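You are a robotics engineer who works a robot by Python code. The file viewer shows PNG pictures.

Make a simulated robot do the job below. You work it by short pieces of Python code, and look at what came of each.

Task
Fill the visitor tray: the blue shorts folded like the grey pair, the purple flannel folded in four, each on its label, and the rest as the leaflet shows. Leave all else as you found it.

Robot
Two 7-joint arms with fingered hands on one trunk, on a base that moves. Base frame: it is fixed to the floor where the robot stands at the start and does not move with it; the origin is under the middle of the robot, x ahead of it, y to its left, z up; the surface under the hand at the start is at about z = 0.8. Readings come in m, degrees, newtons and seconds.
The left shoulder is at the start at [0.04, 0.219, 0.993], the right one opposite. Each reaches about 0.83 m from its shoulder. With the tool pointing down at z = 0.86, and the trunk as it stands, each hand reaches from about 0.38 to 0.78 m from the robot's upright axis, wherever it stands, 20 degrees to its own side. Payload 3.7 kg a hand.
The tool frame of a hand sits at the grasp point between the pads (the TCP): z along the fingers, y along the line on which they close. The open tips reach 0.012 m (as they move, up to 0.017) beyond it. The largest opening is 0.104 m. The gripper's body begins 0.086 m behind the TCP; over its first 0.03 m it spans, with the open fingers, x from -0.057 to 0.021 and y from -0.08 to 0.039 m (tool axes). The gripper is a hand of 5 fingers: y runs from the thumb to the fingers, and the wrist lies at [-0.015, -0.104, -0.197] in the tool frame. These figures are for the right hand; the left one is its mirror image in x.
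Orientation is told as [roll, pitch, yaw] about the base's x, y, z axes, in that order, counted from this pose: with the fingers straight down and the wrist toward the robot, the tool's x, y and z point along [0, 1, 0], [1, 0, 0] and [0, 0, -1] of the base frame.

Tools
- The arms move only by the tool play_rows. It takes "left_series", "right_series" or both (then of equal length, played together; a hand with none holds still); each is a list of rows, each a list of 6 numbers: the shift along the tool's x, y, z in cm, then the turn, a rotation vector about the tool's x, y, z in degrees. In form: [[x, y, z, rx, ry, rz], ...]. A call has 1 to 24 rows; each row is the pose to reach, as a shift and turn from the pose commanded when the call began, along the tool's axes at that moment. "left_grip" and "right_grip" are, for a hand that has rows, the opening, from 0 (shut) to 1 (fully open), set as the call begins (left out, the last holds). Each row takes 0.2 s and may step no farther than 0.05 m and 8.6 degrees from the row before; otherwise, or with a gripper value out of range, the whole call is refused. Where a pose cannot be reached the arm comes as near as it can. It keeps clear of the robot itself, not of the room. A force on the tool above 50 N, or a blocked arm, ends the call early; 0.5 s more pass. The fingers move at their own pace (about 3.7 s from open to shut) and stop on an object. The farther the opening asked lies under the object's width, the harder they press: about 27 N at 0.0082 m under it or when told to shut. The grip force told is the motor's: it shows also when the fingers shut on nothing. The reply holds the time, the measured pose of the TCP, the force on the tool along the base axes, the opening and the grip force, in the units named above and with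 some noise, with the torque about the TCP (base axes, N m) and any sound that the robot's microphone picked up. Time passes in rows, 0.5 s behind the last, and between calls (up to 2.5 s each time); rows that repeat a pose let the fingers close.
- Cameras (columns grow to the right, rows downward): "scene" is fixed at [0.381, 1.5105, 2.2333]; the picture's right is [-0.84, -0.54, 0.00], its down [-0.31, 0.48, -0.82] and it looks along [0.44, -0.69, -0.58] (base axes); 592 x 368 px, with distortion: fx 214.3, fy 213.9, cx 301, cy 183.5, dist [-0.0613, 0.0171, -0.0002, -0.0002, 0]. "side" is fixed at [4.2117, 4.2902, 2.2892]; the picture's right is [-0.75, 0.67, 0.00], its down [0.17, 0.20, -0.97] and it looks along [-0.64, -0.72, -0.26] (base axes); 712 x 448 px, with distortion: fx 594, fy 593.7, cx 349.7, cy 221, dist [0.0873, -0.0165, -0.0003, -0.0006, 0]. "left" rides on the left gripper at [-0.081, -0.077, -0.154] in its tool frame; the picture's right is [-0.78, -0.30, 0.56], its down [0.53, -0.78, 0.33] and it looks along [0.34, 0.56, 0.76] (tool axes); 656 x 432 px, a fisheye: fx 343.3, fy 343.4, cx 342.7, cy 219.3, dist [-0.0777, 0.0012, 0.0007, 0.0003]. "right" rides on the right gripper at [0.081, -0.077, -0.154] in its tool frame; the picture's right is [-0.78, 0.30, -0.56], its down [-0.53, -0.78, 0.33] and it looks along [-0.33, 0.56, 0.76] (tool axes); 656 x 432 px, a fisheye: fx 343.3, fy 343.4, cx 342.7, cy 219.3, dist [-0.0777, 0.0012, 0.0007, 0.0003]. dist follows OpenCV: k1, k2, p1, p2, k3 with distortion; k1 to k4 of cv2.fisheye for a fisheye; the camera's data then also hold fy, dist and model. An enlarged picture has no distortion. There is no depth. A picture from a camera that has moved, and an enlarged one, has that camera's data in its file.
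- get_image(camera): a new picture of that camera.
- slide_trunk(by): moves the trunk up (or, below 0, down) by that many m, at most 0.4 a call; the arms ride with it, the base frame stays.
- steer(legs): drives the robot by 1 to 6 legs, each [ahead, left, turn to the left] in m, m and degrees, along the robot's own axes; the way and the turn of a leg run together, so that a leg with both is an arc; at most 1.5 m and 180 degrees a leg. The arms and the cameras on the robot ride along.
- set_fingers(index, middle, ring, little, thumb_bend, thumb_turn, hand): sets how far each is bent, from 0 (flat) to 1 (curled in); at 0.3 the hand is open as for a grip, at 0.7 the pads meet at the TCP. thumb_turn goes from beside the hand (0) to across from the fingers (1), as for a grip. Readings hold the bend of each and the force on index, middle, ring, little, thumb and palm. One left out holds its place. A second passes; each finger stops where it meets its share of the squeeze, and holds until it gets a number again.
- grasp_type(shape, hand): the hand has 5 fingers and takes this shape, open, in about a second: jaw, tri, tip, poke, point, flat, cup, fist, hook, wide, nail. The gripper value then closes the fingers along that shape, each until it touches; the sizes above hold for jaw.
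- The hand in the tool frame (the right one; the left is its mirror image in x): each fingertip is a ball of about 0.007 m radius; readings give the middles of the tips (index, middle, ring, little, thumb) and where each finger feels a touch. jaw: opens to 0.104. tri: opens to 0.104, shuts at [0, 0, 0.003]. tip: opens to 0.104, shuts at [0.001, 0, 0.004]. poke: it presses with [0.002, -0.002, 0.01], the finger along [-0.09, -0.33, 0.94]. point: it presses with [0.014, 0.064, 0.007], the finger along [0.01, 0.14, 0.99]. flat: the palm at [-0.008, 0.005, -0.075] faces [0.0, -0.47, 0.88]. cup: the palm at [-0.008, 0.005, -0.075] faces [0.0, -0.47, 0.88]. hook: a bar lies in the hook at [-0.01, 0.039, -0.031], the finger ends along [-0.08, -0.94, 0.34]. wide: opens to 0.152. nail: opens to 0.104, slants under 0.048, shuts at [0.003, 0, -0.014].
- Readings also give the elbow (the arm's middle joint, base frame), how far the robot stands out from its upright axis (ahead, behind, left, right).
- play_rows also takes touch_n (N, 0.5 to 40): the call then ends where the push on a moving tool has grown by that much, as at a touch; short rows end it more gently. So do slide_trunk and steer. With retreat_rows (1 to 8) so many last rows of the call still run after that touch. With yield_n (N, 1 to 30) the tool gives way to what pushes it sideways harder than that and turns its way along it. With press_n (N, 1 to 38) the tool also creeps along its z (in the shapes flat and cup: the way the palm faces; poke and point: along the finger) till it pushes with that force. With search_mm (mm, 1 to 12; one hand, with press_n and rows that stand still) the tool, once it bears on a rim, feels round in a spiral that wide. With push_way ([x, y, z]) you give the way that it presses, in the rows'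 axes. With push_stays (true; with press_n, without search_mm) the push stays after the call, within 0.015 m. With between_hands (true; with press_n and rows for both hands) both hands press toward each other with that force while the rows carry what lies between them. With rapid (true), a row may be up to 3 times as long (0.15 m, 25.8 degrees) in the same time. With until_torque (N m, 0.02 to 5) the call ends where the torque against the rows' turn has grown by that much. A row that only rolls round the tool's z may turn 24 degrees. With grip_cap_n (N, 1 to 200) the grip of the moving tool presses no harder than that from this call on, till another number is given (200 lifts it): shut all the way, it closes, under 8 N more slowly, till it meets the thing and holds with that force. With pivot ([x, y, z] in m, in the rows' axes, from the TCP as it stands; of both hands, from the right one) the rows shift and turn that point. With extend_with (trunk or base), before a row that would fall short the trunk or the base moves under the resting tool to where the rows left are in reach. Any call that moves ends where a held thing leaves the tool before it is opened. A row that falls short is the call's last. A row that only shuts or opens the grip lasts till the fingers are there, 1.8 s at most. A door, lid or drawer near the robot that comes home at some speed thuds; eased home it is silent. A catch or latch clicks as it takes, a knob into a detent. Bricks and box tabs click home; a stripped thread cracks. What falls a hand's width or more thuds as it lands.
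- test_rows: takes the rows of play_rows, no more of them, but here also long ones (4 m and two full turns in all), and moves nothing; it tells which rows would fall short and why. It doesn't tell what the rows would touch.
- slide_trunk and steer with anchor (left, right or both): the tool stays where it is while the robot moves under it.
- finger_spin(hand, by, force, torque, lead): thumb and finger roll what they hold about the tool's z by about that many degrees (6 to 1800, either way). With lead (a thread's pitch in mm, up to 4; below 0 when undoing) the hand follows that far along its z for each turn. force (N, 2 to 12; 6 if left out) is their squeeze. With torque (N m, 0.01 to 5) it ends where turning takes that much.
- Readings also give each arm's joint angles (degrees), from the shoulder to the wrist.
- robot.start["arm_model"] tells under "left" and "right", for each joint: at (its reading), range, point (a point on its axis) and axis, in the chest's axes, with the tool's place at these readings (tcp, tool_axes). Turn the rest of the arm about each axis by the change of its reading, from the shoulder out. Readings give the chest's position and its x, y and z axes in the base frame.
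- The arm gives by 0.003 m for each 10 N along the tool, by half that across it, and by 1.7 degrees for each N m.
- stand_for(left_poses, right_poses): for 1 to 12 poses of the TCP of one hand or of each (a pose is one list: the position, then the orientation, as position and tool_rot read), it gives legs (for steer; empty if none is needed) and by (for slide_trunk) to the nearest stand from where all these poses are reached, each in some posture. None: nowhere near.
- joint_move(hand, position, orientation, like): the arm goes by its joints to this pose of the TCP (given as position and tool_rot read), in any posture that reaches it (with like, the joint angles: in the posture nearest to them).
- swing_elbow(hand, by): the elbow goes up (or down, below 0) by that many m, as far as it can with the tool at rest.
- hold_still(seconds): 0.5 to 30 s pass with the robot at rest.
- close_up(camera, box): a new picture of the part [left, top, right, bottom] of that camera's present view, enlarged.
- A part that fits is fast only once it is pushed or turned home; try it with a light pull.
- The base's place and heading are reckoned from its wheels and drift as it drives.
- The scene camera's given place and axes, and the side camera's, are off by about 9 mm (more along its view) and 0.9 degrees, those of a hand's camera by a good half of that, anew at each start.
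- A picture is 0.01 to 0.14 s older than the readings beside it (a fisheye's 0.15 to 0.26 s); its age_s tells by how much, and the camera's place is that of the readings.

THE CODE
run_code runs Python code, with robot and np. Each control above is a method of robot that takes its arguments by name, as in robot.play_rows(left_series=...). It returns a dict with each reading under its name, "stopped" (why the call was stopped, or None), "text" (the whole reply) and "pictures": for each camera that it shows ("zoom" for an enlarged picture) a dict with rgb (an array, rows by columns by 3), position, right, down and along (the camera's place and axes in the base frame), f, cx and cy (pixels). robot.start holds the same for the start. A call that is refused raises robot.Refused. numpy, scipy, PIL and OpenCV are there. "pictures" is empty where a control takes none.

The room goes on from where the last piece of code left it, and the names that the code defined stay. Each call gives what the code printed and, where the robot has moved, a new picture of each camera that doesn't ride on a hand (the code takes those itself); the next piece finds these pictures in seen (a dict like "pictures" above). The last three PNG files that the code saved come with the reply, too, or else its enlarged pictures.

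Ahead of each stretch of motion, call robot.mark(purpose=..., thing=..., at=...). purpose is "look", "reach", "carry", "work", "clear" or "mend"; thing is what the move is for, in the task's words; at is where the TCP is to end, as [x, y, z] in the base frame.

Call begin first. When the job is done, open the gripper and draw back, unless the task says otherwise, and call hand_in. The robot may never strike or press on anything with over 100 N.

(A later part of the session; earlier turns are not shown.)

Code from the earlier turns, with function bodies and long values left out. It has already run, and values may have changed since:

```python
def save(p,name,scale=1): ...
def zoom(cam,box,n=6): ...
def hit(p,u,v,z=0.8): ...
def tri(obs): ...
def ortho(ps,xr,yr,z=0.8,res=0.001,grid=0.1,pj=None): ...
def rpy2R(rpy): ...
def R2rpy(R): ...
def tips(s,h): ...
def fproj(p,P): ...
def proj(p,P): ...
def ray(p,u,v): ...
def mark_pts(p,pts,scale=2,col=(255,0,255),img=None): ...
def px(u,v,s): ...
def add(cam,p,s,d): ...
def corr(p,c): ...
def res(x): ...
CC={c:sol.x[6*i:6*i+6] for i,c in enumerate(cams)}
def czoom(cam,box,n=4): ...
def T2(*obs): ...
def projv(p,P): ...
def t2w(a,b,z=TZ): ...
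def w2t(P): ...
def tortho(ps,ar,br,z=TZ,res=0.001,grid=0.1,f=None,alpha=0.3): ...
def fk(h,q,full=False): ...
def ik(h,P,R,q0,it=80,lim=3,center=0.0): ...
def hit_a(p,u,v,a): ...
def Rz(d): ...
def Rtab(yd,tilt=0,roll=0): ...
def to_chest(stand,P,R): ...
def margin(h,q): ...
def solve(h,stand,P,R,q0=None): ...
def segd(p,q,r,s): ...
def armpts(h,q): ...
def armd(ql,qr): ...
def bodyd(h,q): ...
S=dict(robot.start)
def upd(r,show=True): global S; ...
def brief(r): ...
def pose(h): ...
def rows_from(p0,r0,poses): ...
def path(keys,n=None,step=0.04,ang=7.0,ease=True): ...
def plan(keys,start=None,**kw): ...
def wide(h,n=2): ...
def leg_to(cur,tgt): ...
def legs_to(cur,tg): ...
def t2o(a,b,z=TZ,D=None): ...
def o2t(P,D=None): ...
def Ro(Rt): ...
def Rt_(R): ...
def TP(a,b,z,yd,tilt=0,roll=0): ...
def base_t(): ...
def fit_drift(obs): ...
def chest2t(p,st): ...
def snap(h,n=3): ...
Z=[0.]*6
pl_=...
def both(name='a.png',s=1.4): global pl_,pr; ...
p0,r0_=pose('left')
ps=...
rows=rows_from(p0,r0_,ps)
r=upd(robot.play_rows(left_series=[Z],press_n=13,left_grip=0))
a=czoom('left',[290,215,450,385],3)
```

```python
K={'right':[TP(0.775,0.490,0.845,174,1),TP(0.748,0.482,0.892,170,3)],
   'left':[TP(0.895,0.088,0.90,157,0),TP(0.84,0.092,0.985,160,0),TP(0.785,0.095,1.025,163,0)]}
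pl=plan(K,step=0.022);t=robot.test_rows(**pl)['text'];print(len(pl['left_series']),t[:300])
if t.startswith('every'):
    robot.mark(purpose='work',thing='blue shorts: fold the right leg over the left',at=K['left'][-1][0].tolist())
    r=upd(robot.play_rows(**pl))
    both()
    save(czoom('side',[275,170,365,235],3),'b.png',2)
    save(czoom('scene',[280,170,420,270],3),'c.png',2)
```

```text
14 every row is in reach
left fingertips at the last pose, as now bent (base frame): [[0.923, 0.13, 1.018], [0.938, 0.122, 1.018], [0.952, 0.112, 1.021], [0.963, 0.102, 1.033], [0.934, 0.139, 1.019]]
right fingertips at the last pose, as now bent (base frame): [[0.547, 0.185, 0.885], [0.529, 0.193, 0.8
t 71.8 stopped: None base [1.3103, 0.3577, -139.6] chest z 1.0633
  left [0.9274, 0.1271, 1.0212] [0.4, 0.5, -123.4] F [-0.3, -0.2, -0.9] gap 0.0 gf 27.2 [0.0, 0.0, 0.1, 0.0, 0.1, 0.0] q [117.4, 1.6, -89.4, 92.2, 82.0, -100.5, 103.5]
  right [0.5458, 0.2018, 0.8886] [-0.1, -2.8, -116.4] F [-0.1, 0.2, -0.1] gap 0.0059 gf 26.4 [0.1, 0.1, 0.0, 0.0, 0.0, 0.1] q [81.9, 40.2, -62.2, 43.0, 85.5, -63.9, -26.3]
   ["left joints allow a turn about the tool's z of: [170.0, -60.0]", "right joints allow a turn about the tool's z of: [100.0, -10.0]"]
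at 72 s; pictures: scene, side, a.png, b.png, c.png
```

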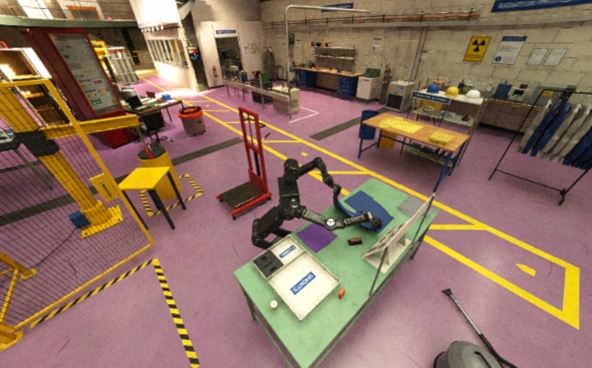

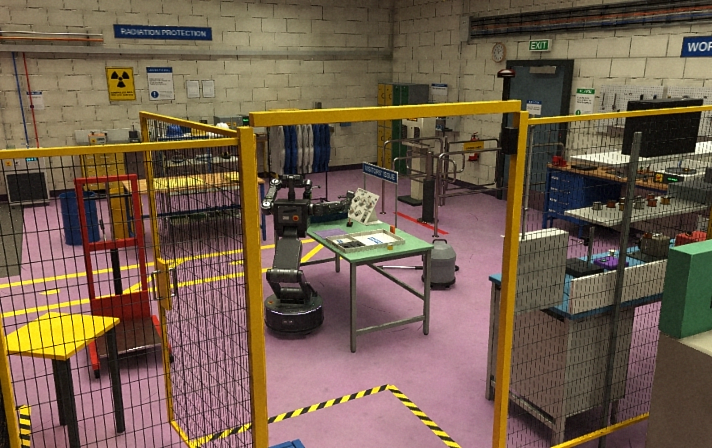

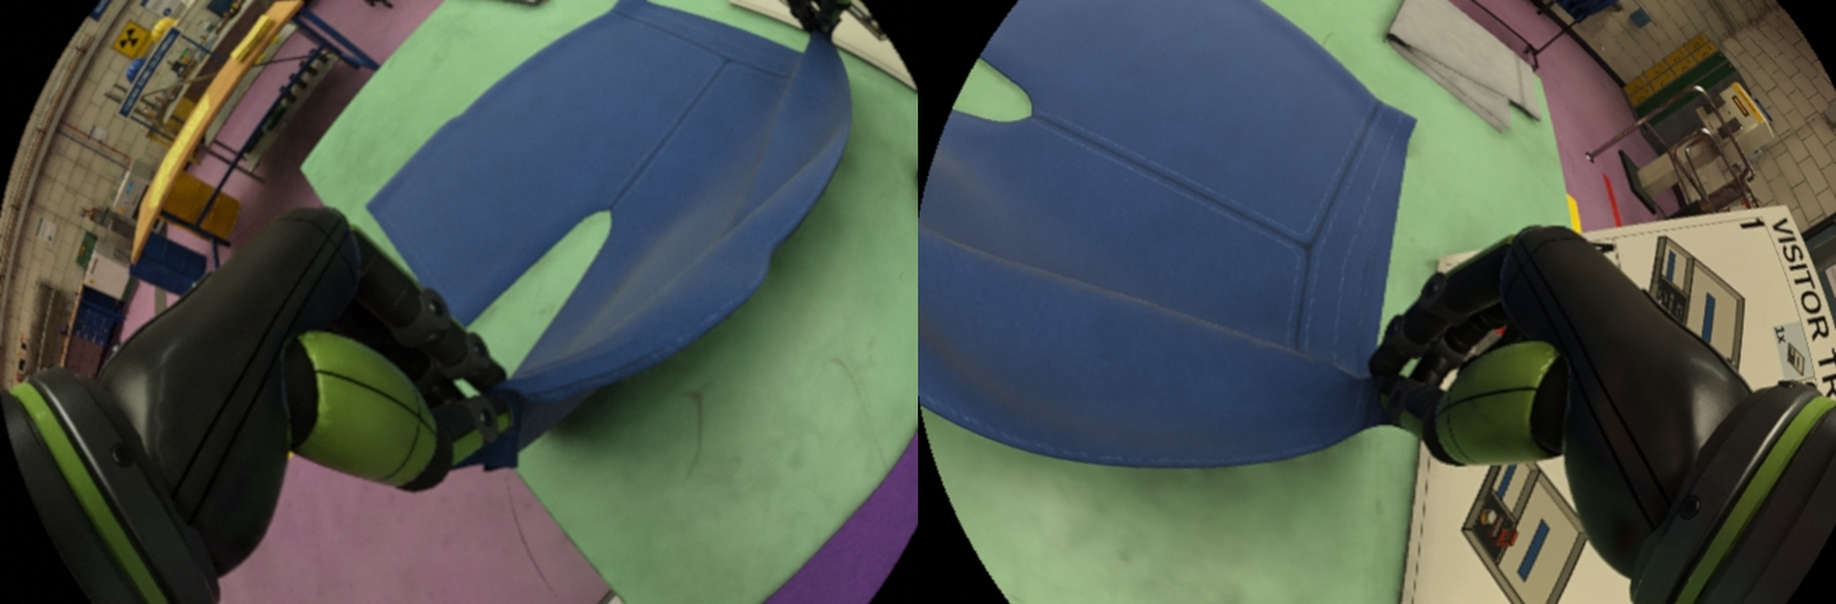

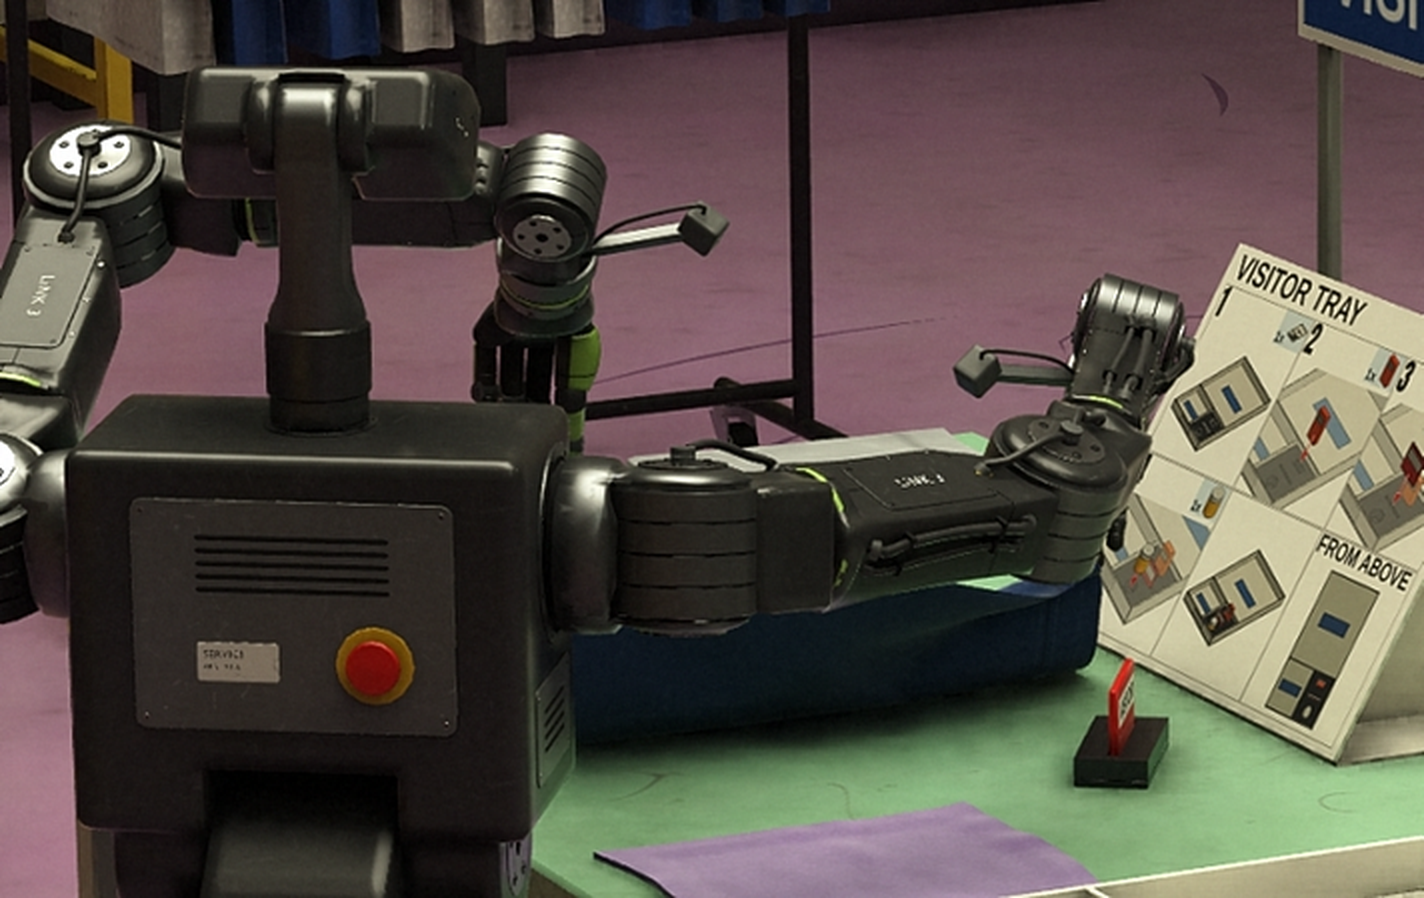

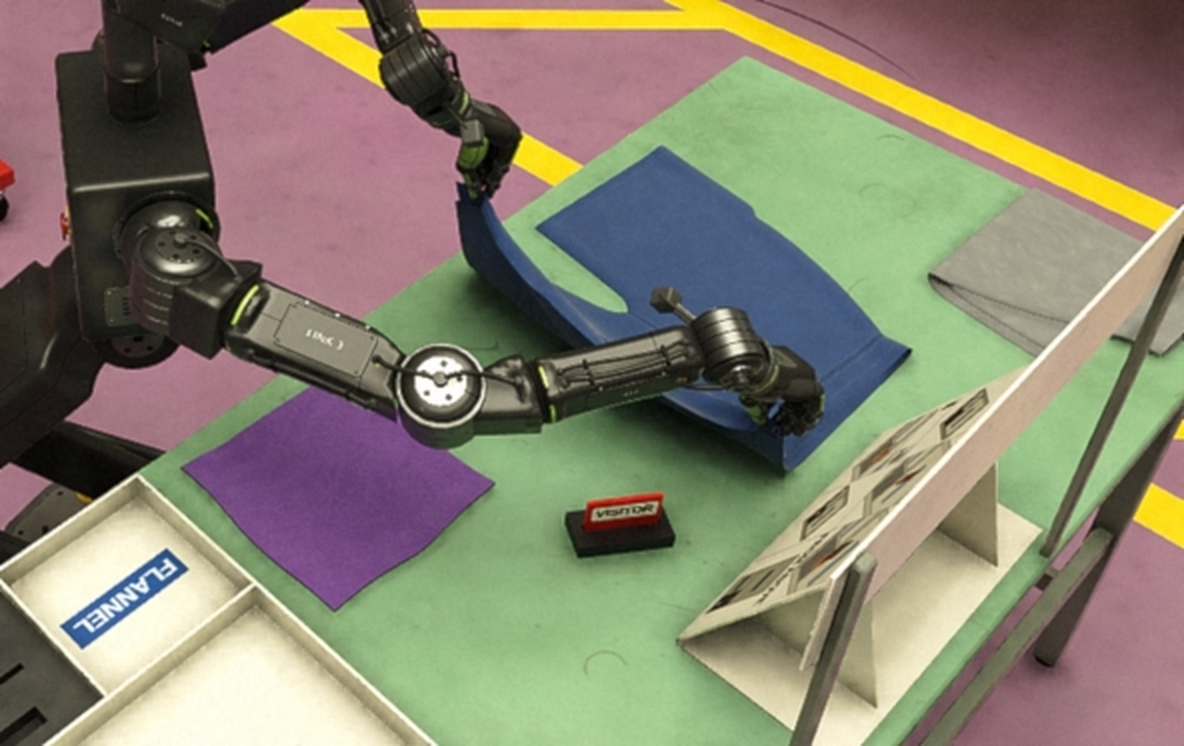

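```python
def scene_map(ar,br,z=0.805,res=0.0007,n=2,grid=0.05):
    c=t2w(np.array([ar[0],ar[1],ar[0],ar[1]]),np.array([br[0],br[0],br[1],br[1]]),z)
    uv=proj(corr(seen['scene'] if 'dist' in seen['scene'] else robot.start['pictures']['scene'],CC['scene']),c)
    bx=[max(0,uv[:,0].min()-3),max(0,uv[:,1].min()-3),min(591,uv[:,0].max()+3),min(367,uv[:,1].max()+3)]
    zz=czoom('scene',[int(v) for v in bx],n)
    return tortho([zz],ar,br,z=z,res=res,grid=grid)
save(np.concatenate([scene_map([0.25,0.85],[0,0.6]),tortho([pl_],[0.25,0.85],[0,0.6],z=0.805,res=0.0007,grid=0.05,f=t2o)],1),'a.png')
print(o2t(pose('left')[0]),o2t(pose('right')[0]),base_t(),S['left_fingertips'])
a=czoom('left',[290,215,450,385],2);save(a,'b.png',1.2)
```

```text
[0.7852 0.0955 1.0212] [0.7486 0.4826 0.8886] [  1.1148  -0.2064 146.8644] [[-0.0058, 0.0018, 0.0042], [0.0123, -0.003, 0.0033], [0.0278, 0.0002, 0.0006], [0.0425, 0.0018, -0.0124], [-0.0034, -0.012, 0.0021]]
at 72 s; pictures: a.png, b.png
```

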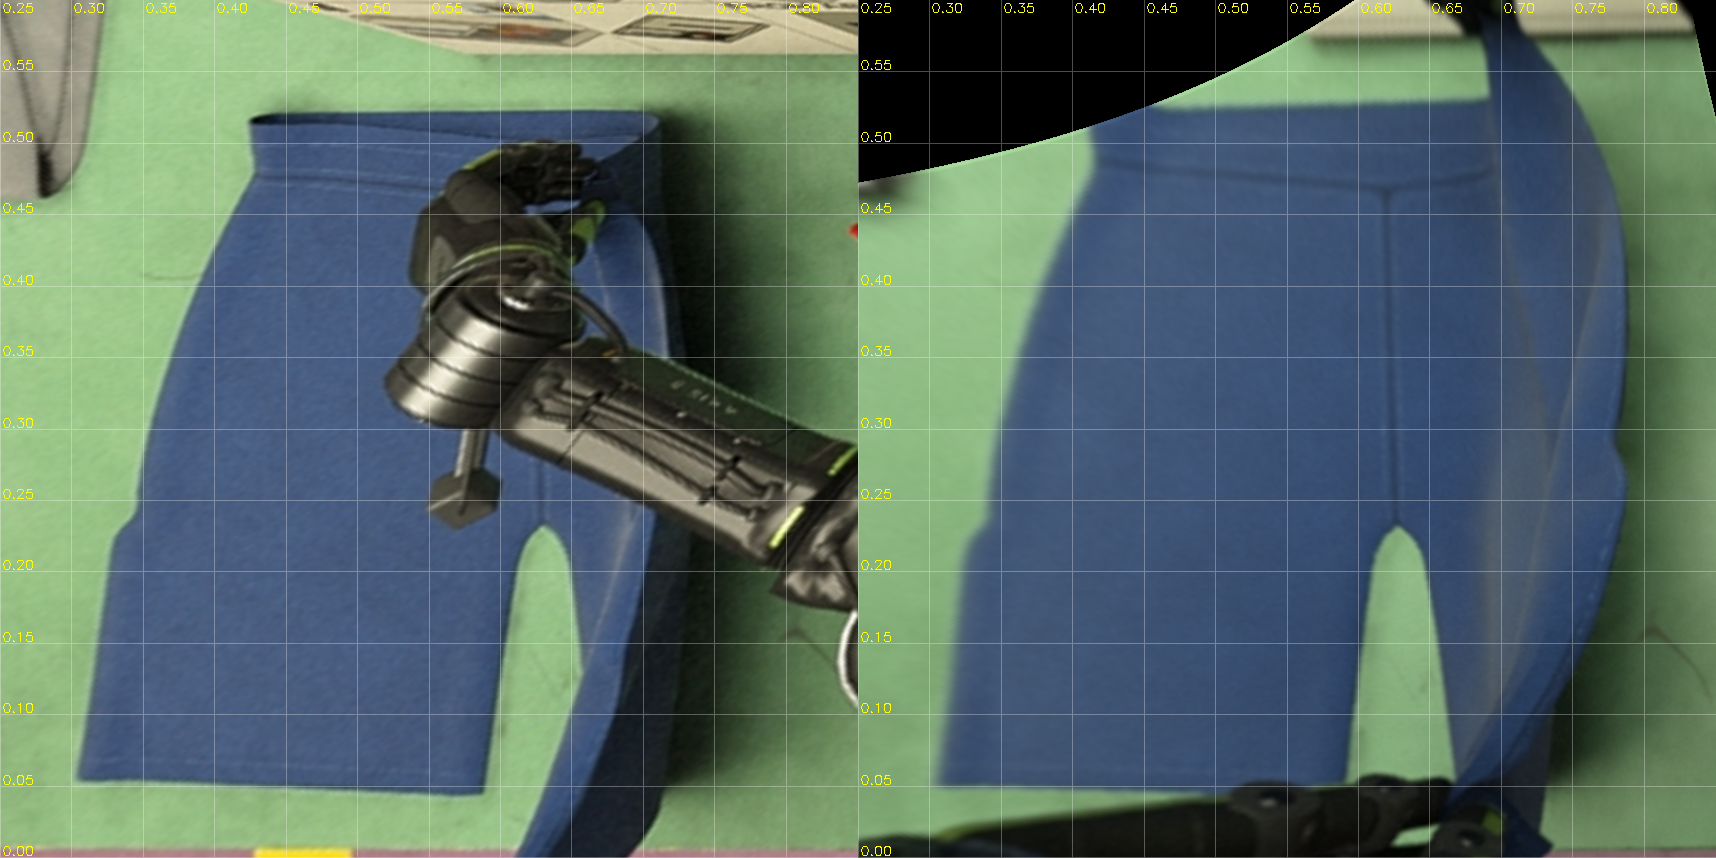

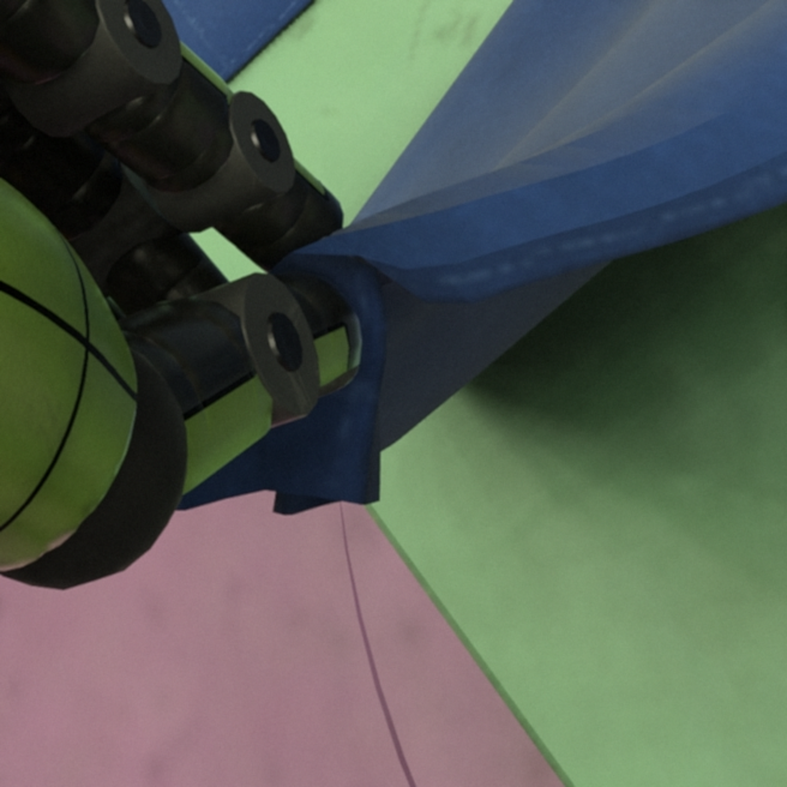

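```python
def rigid_leg(pivot,new,rot):
    c=base_t();rel=Rz(rot)[:2,:2]@(c[:2]-np.array(pivot));t=(*(np.array(new)+rel),c[2]+rot);print('base to',np.round(t,3));return leg_to(c,t)
w=o2t(pose('right')[0])
L=[rigid_leg(w[:2],(0.485,0.492),-10)];print(L)
robot.mark(purpose='work',thing='blue shorts: fold the right leg over the left',at=t2o(0.485,0.492,0.889).tolist())
r=upd(robot.steer(legs=L))
print(o2t(pose('left')[0]),o2t(pose('right')[0]),base_t())
both()
save(czoom('side',[275,170,365,235],2),'b.png',2)
save(czoom('scene',[280,170,420,270],2),'c.png',2)
```

```text
base to [  0.726  -0.25  136.864]
[[0.2791950441073366, 0.2748632374132423, -10.0]]
t 75.0 stopped: None base [1.2403, -0.0254, -149.7] chest z 1.0635
  left [0.8247, -0.1894, 1.0203] [0.3, 0.5, -133.5] F [-0.4, -0.1, -0.8] gap 0.0 gf 27.1 [0.0, 0.0, 0.0, 0.1, 0.1, 0.0] q [117.3, 1.7, -89.4, 92.4, 82.0, -100.4, 103.6]
  right [0.4622, -0.0486, 0.8886] [-0.2, -2.8, -126.5] F [0.6, 0.1, -0.6] gap 0.0059 gf 26.7 [0.0, 0.0, 0.0, 0.1, 0.0, 0.1] q [81.9, 40.1, -62.2, 43.0, 85.5, -63.9, -26.4]
[0.4525 0.1043 1.0203] [0.4848 0.4918 0.8886] [  0.7276  -0.2478 136.7644]
at 75 s; pictures: scene, side, a.png, b.png, c.png
```

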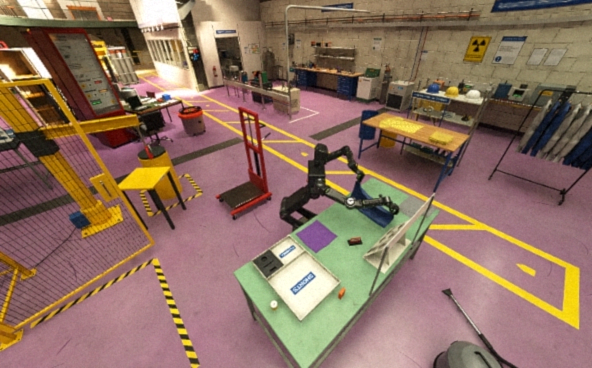

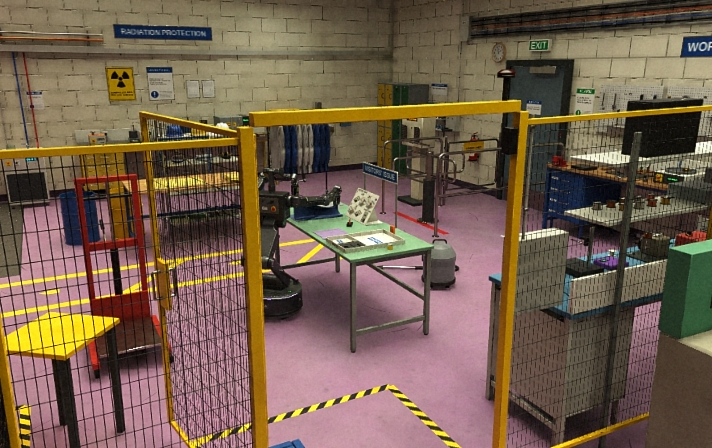

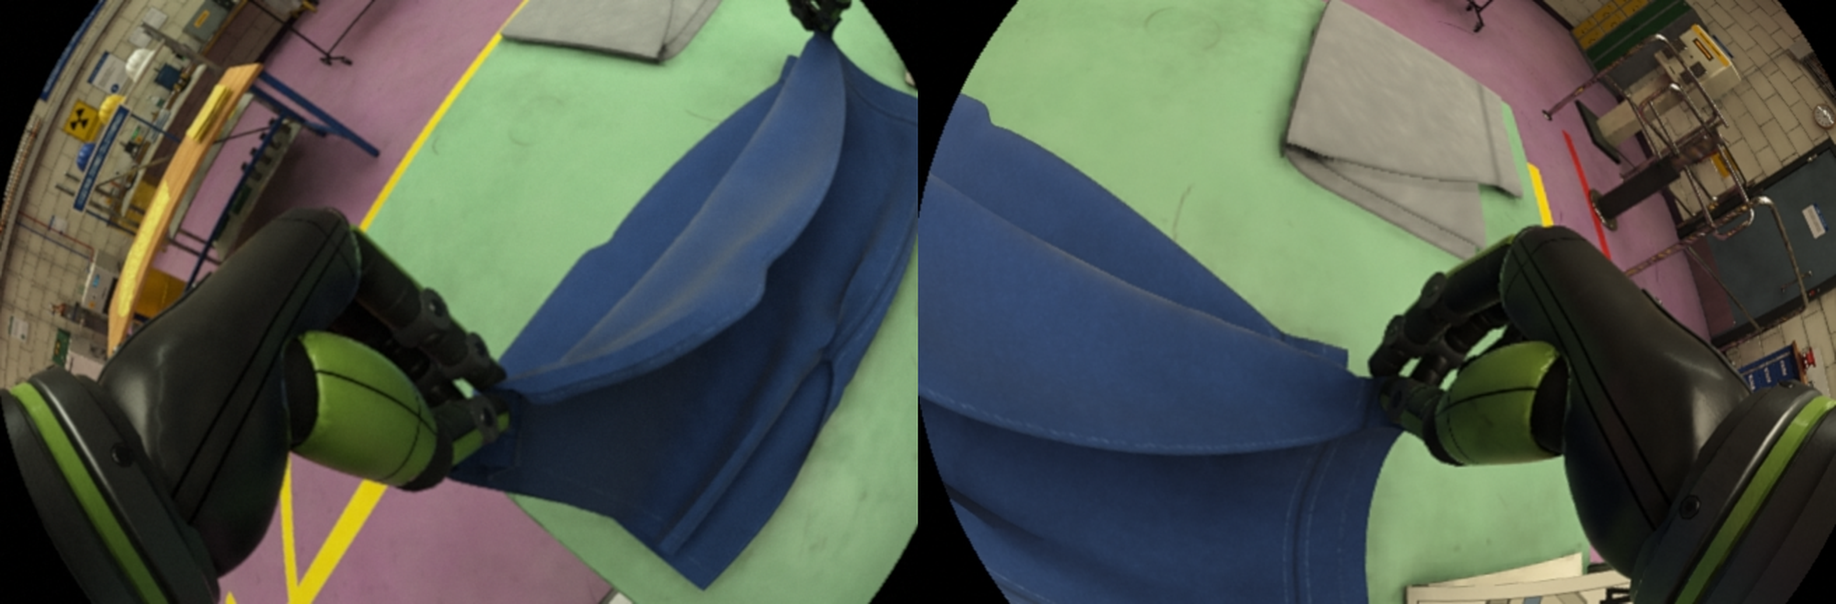

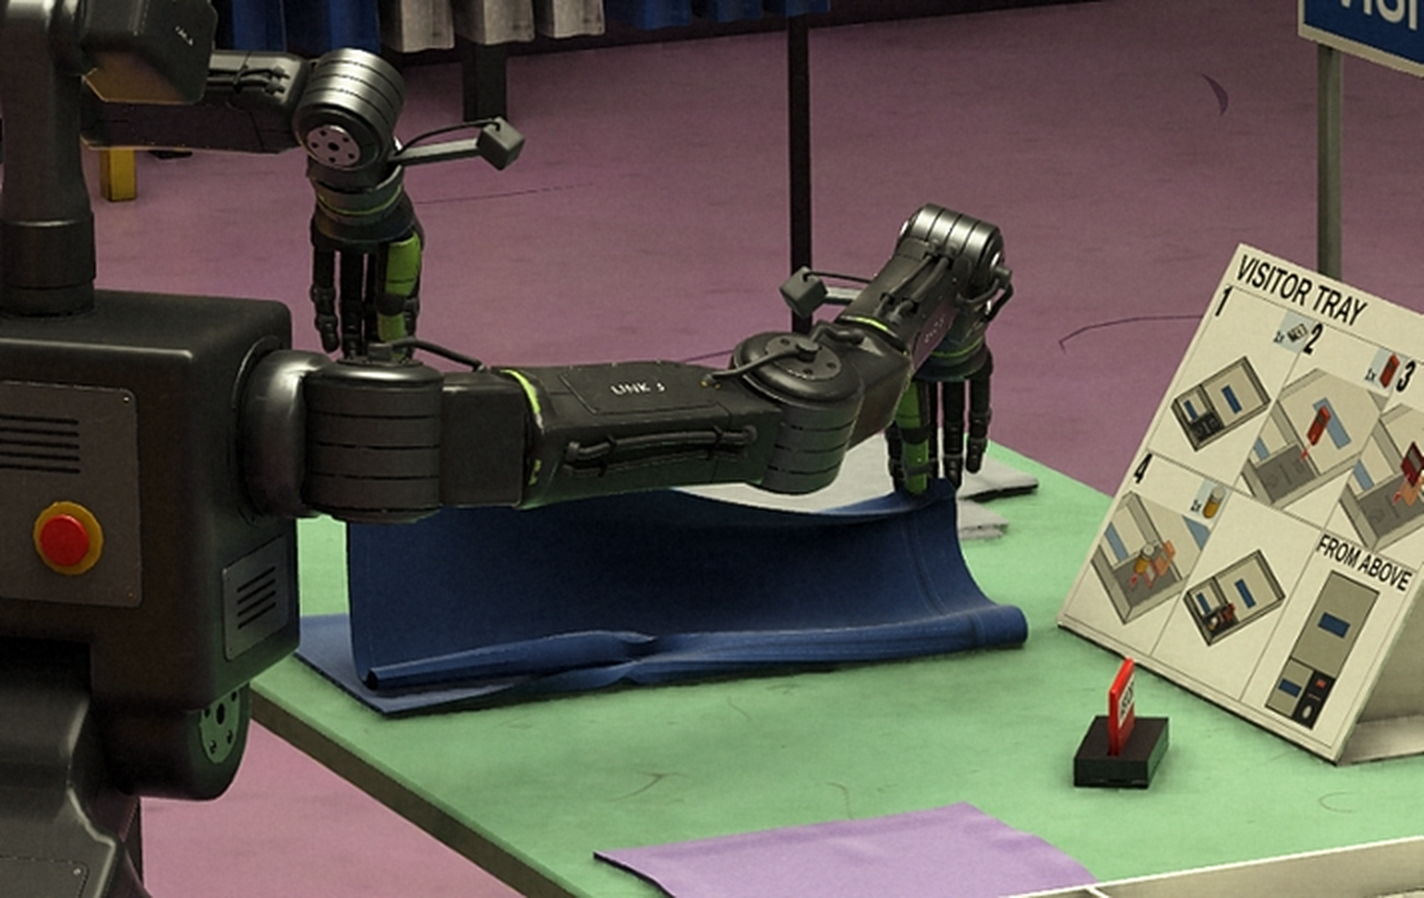

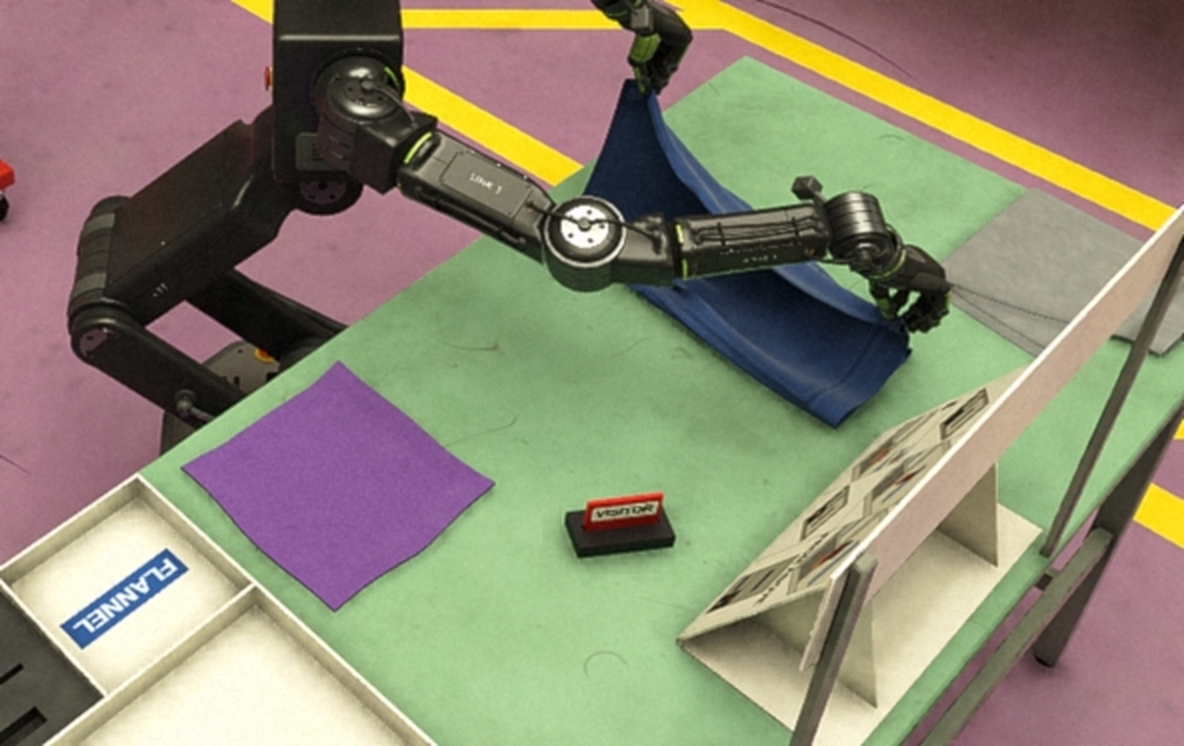

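```python
wl=wide('left');wr=wide('right')
save(np.concatenate([tortho([wl],[0.2,0.75],[-0.05,0.6],z=0.81,res=0.0007,grid=0.05,f=t2o),tortho([wr],[0.2,0.75],[-0.05,0.6],z=0.81,res=0.0007,grid=0.05,f=t2o)],1),'a.png')
save(czoom('left',[300,250,600,432],2),'b.png',1.8)
save(czoom('side',[290,205,350,228],3),'c.png',2)
```

```text
at 75 s; pictures: a.png, b.png, c.png
```

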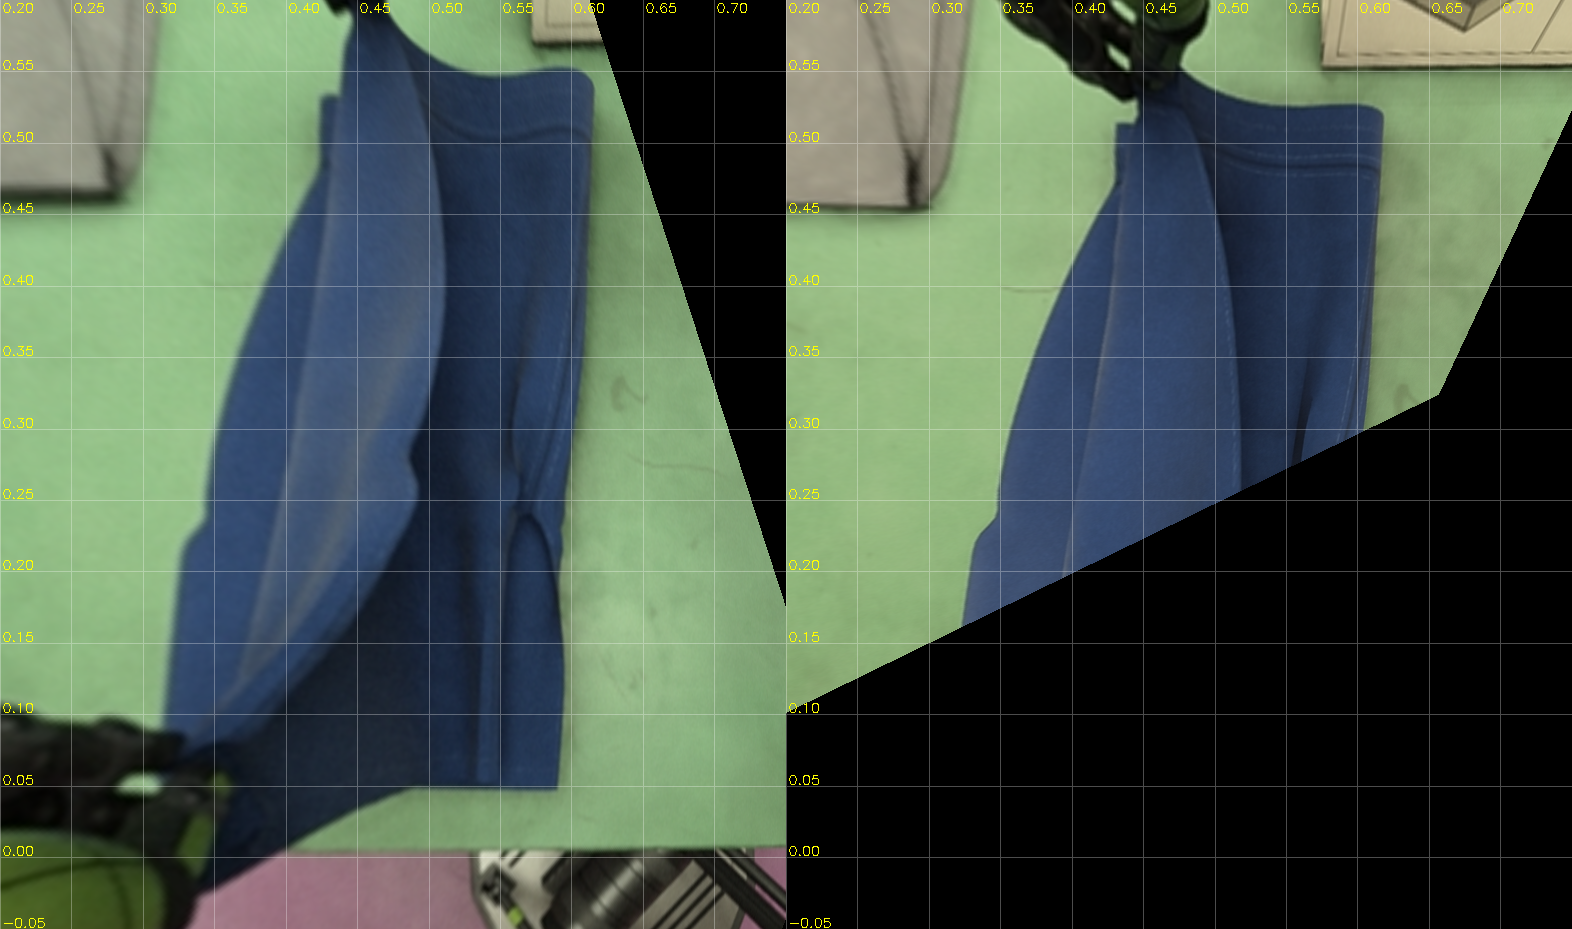

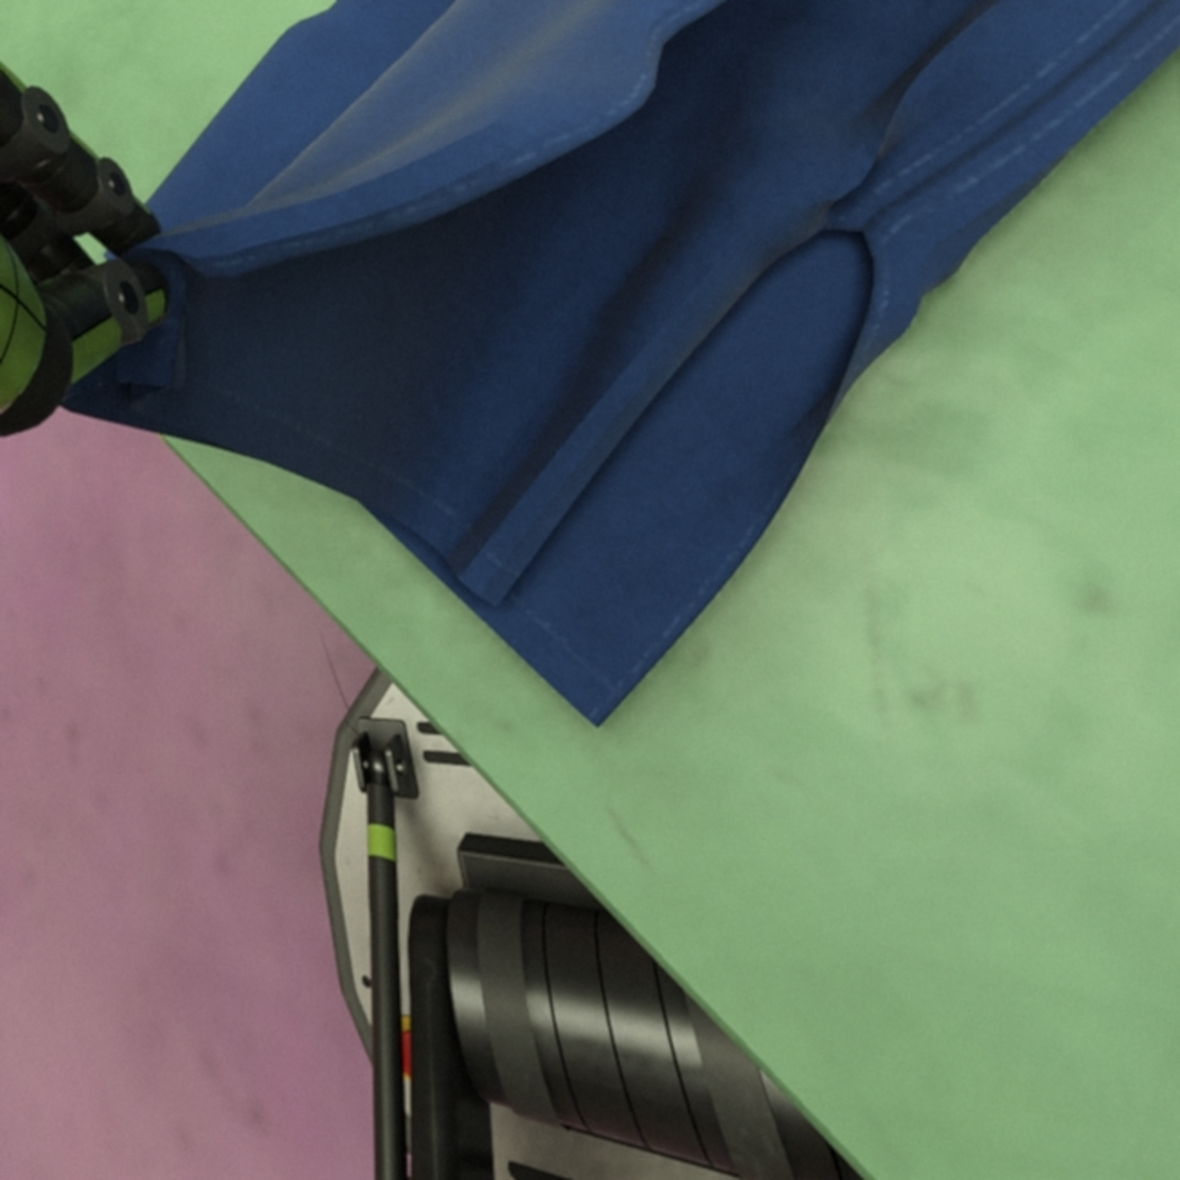

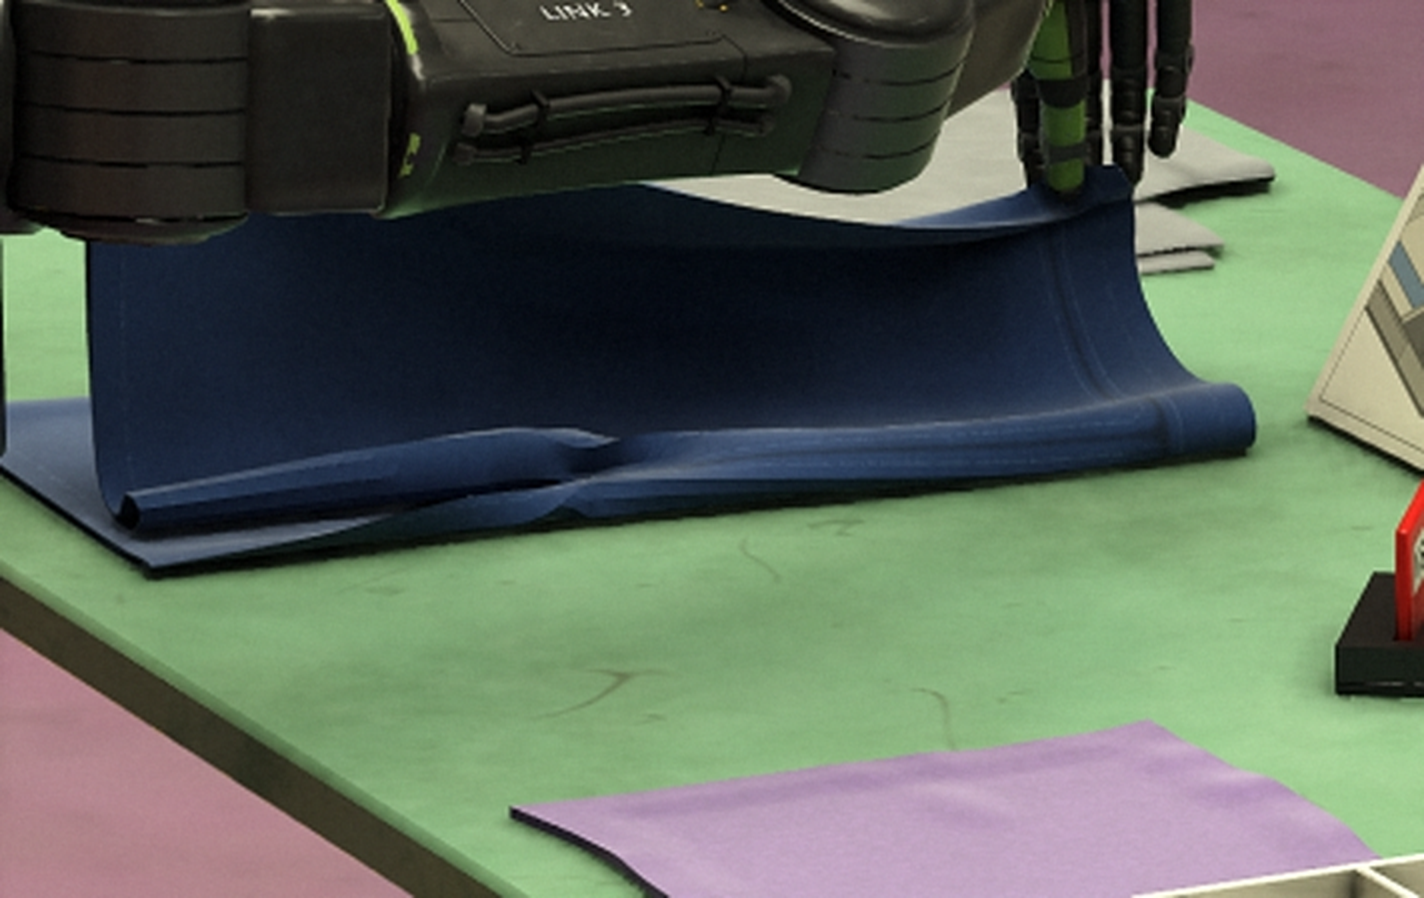

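```python
print(R2rpy(Rt_(pose('left')[1])),R2rpy(Rt_(pose('right')[1])))
for K in ({'right':[TP(0.565,0.482,0.93,165,0)],'left':[TP(0.52,0.10,1.055,153,0),TP(0.60,0.10,1.07,153,0)]},):
    pl=plan(K,step=0.025);t=robot.test_rows(**pl)['text'];print(len(pl['left_series']),t[:300])
if t.startswith('every'):
    robot.mark(purpose='mend',thing='blue shorts: bring the upper leg back onto the fold line',at=K['left'][-1][0].tolist())
    r=upd(robot.play_rows(**pl))
    wl=wide('left');wr=wide('right')
    save(np.concatenate([tortho([wl],[0.2,0.75],[-0.05,0.6],z=0.81,res=0.0007,grid=0.05,f=t2o),tortho([wr],[0.2,0.75],[-0.05,0.6],z=0.81,res=0.0007,grid=0.05,f=t2o)],1),'a.png')
    save(czoom('scene',[300,180,400,250],2),'b.png',2)
    save(czoom('side',[290,205,350,228],2),'c.png',2)
```

```text
[  0.3      0.5    152.9644] [ -0.2     -2.8    159.9644]
8 every row is in reach
left fingertips at the last pose, as now bent (base frame): [[0.866, -0.046, 1.066], [0.882, -0.055, 1.067], [0.892, -0.068, 1.07], [0.901, -0.08, 1.082], [0.877, -0.038, 1.068]]
right fingertips at the last pose, as now bent (base frame): [[0.495, 0.011, 0.926], [0.477, 0.018,
t 77.4 stopped: None base [1.2403, -0.0255, -149.7] chest z 1.0634
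  left [0.8706, -0.0488, 1.0702] [0.2, -0.1, -133.6] F [-0.5, 0.1, -1.0] gap 0.0 gf 27.1 [0.1, 0.0, 0.1, 0.1, 0.0, 0.0] q [134.2, -16.3, -86.5, 82.3, 99.1, -101.8, 112.1]
  right [0.4954, 0.0259, 0.9298] [0.2, 0.0, -121.4] F [0.3, -0.4, -0.6] gap 0.0059 gf 26.8 [0.0, 0.1, 0.0, 0.0, 0.1, 0.0] q [83.5, 51.6, -60.3, 53.9, 89.7, -74.7, -29.5]
   ["left joints allow a turn about the tool's z of: [180.0, 0.0]", "right joints allow a turn about the tool's z of: [130.0, -20.0]"]
at 79 s; pictures: scene, side, a.png, b.png, c.png
```

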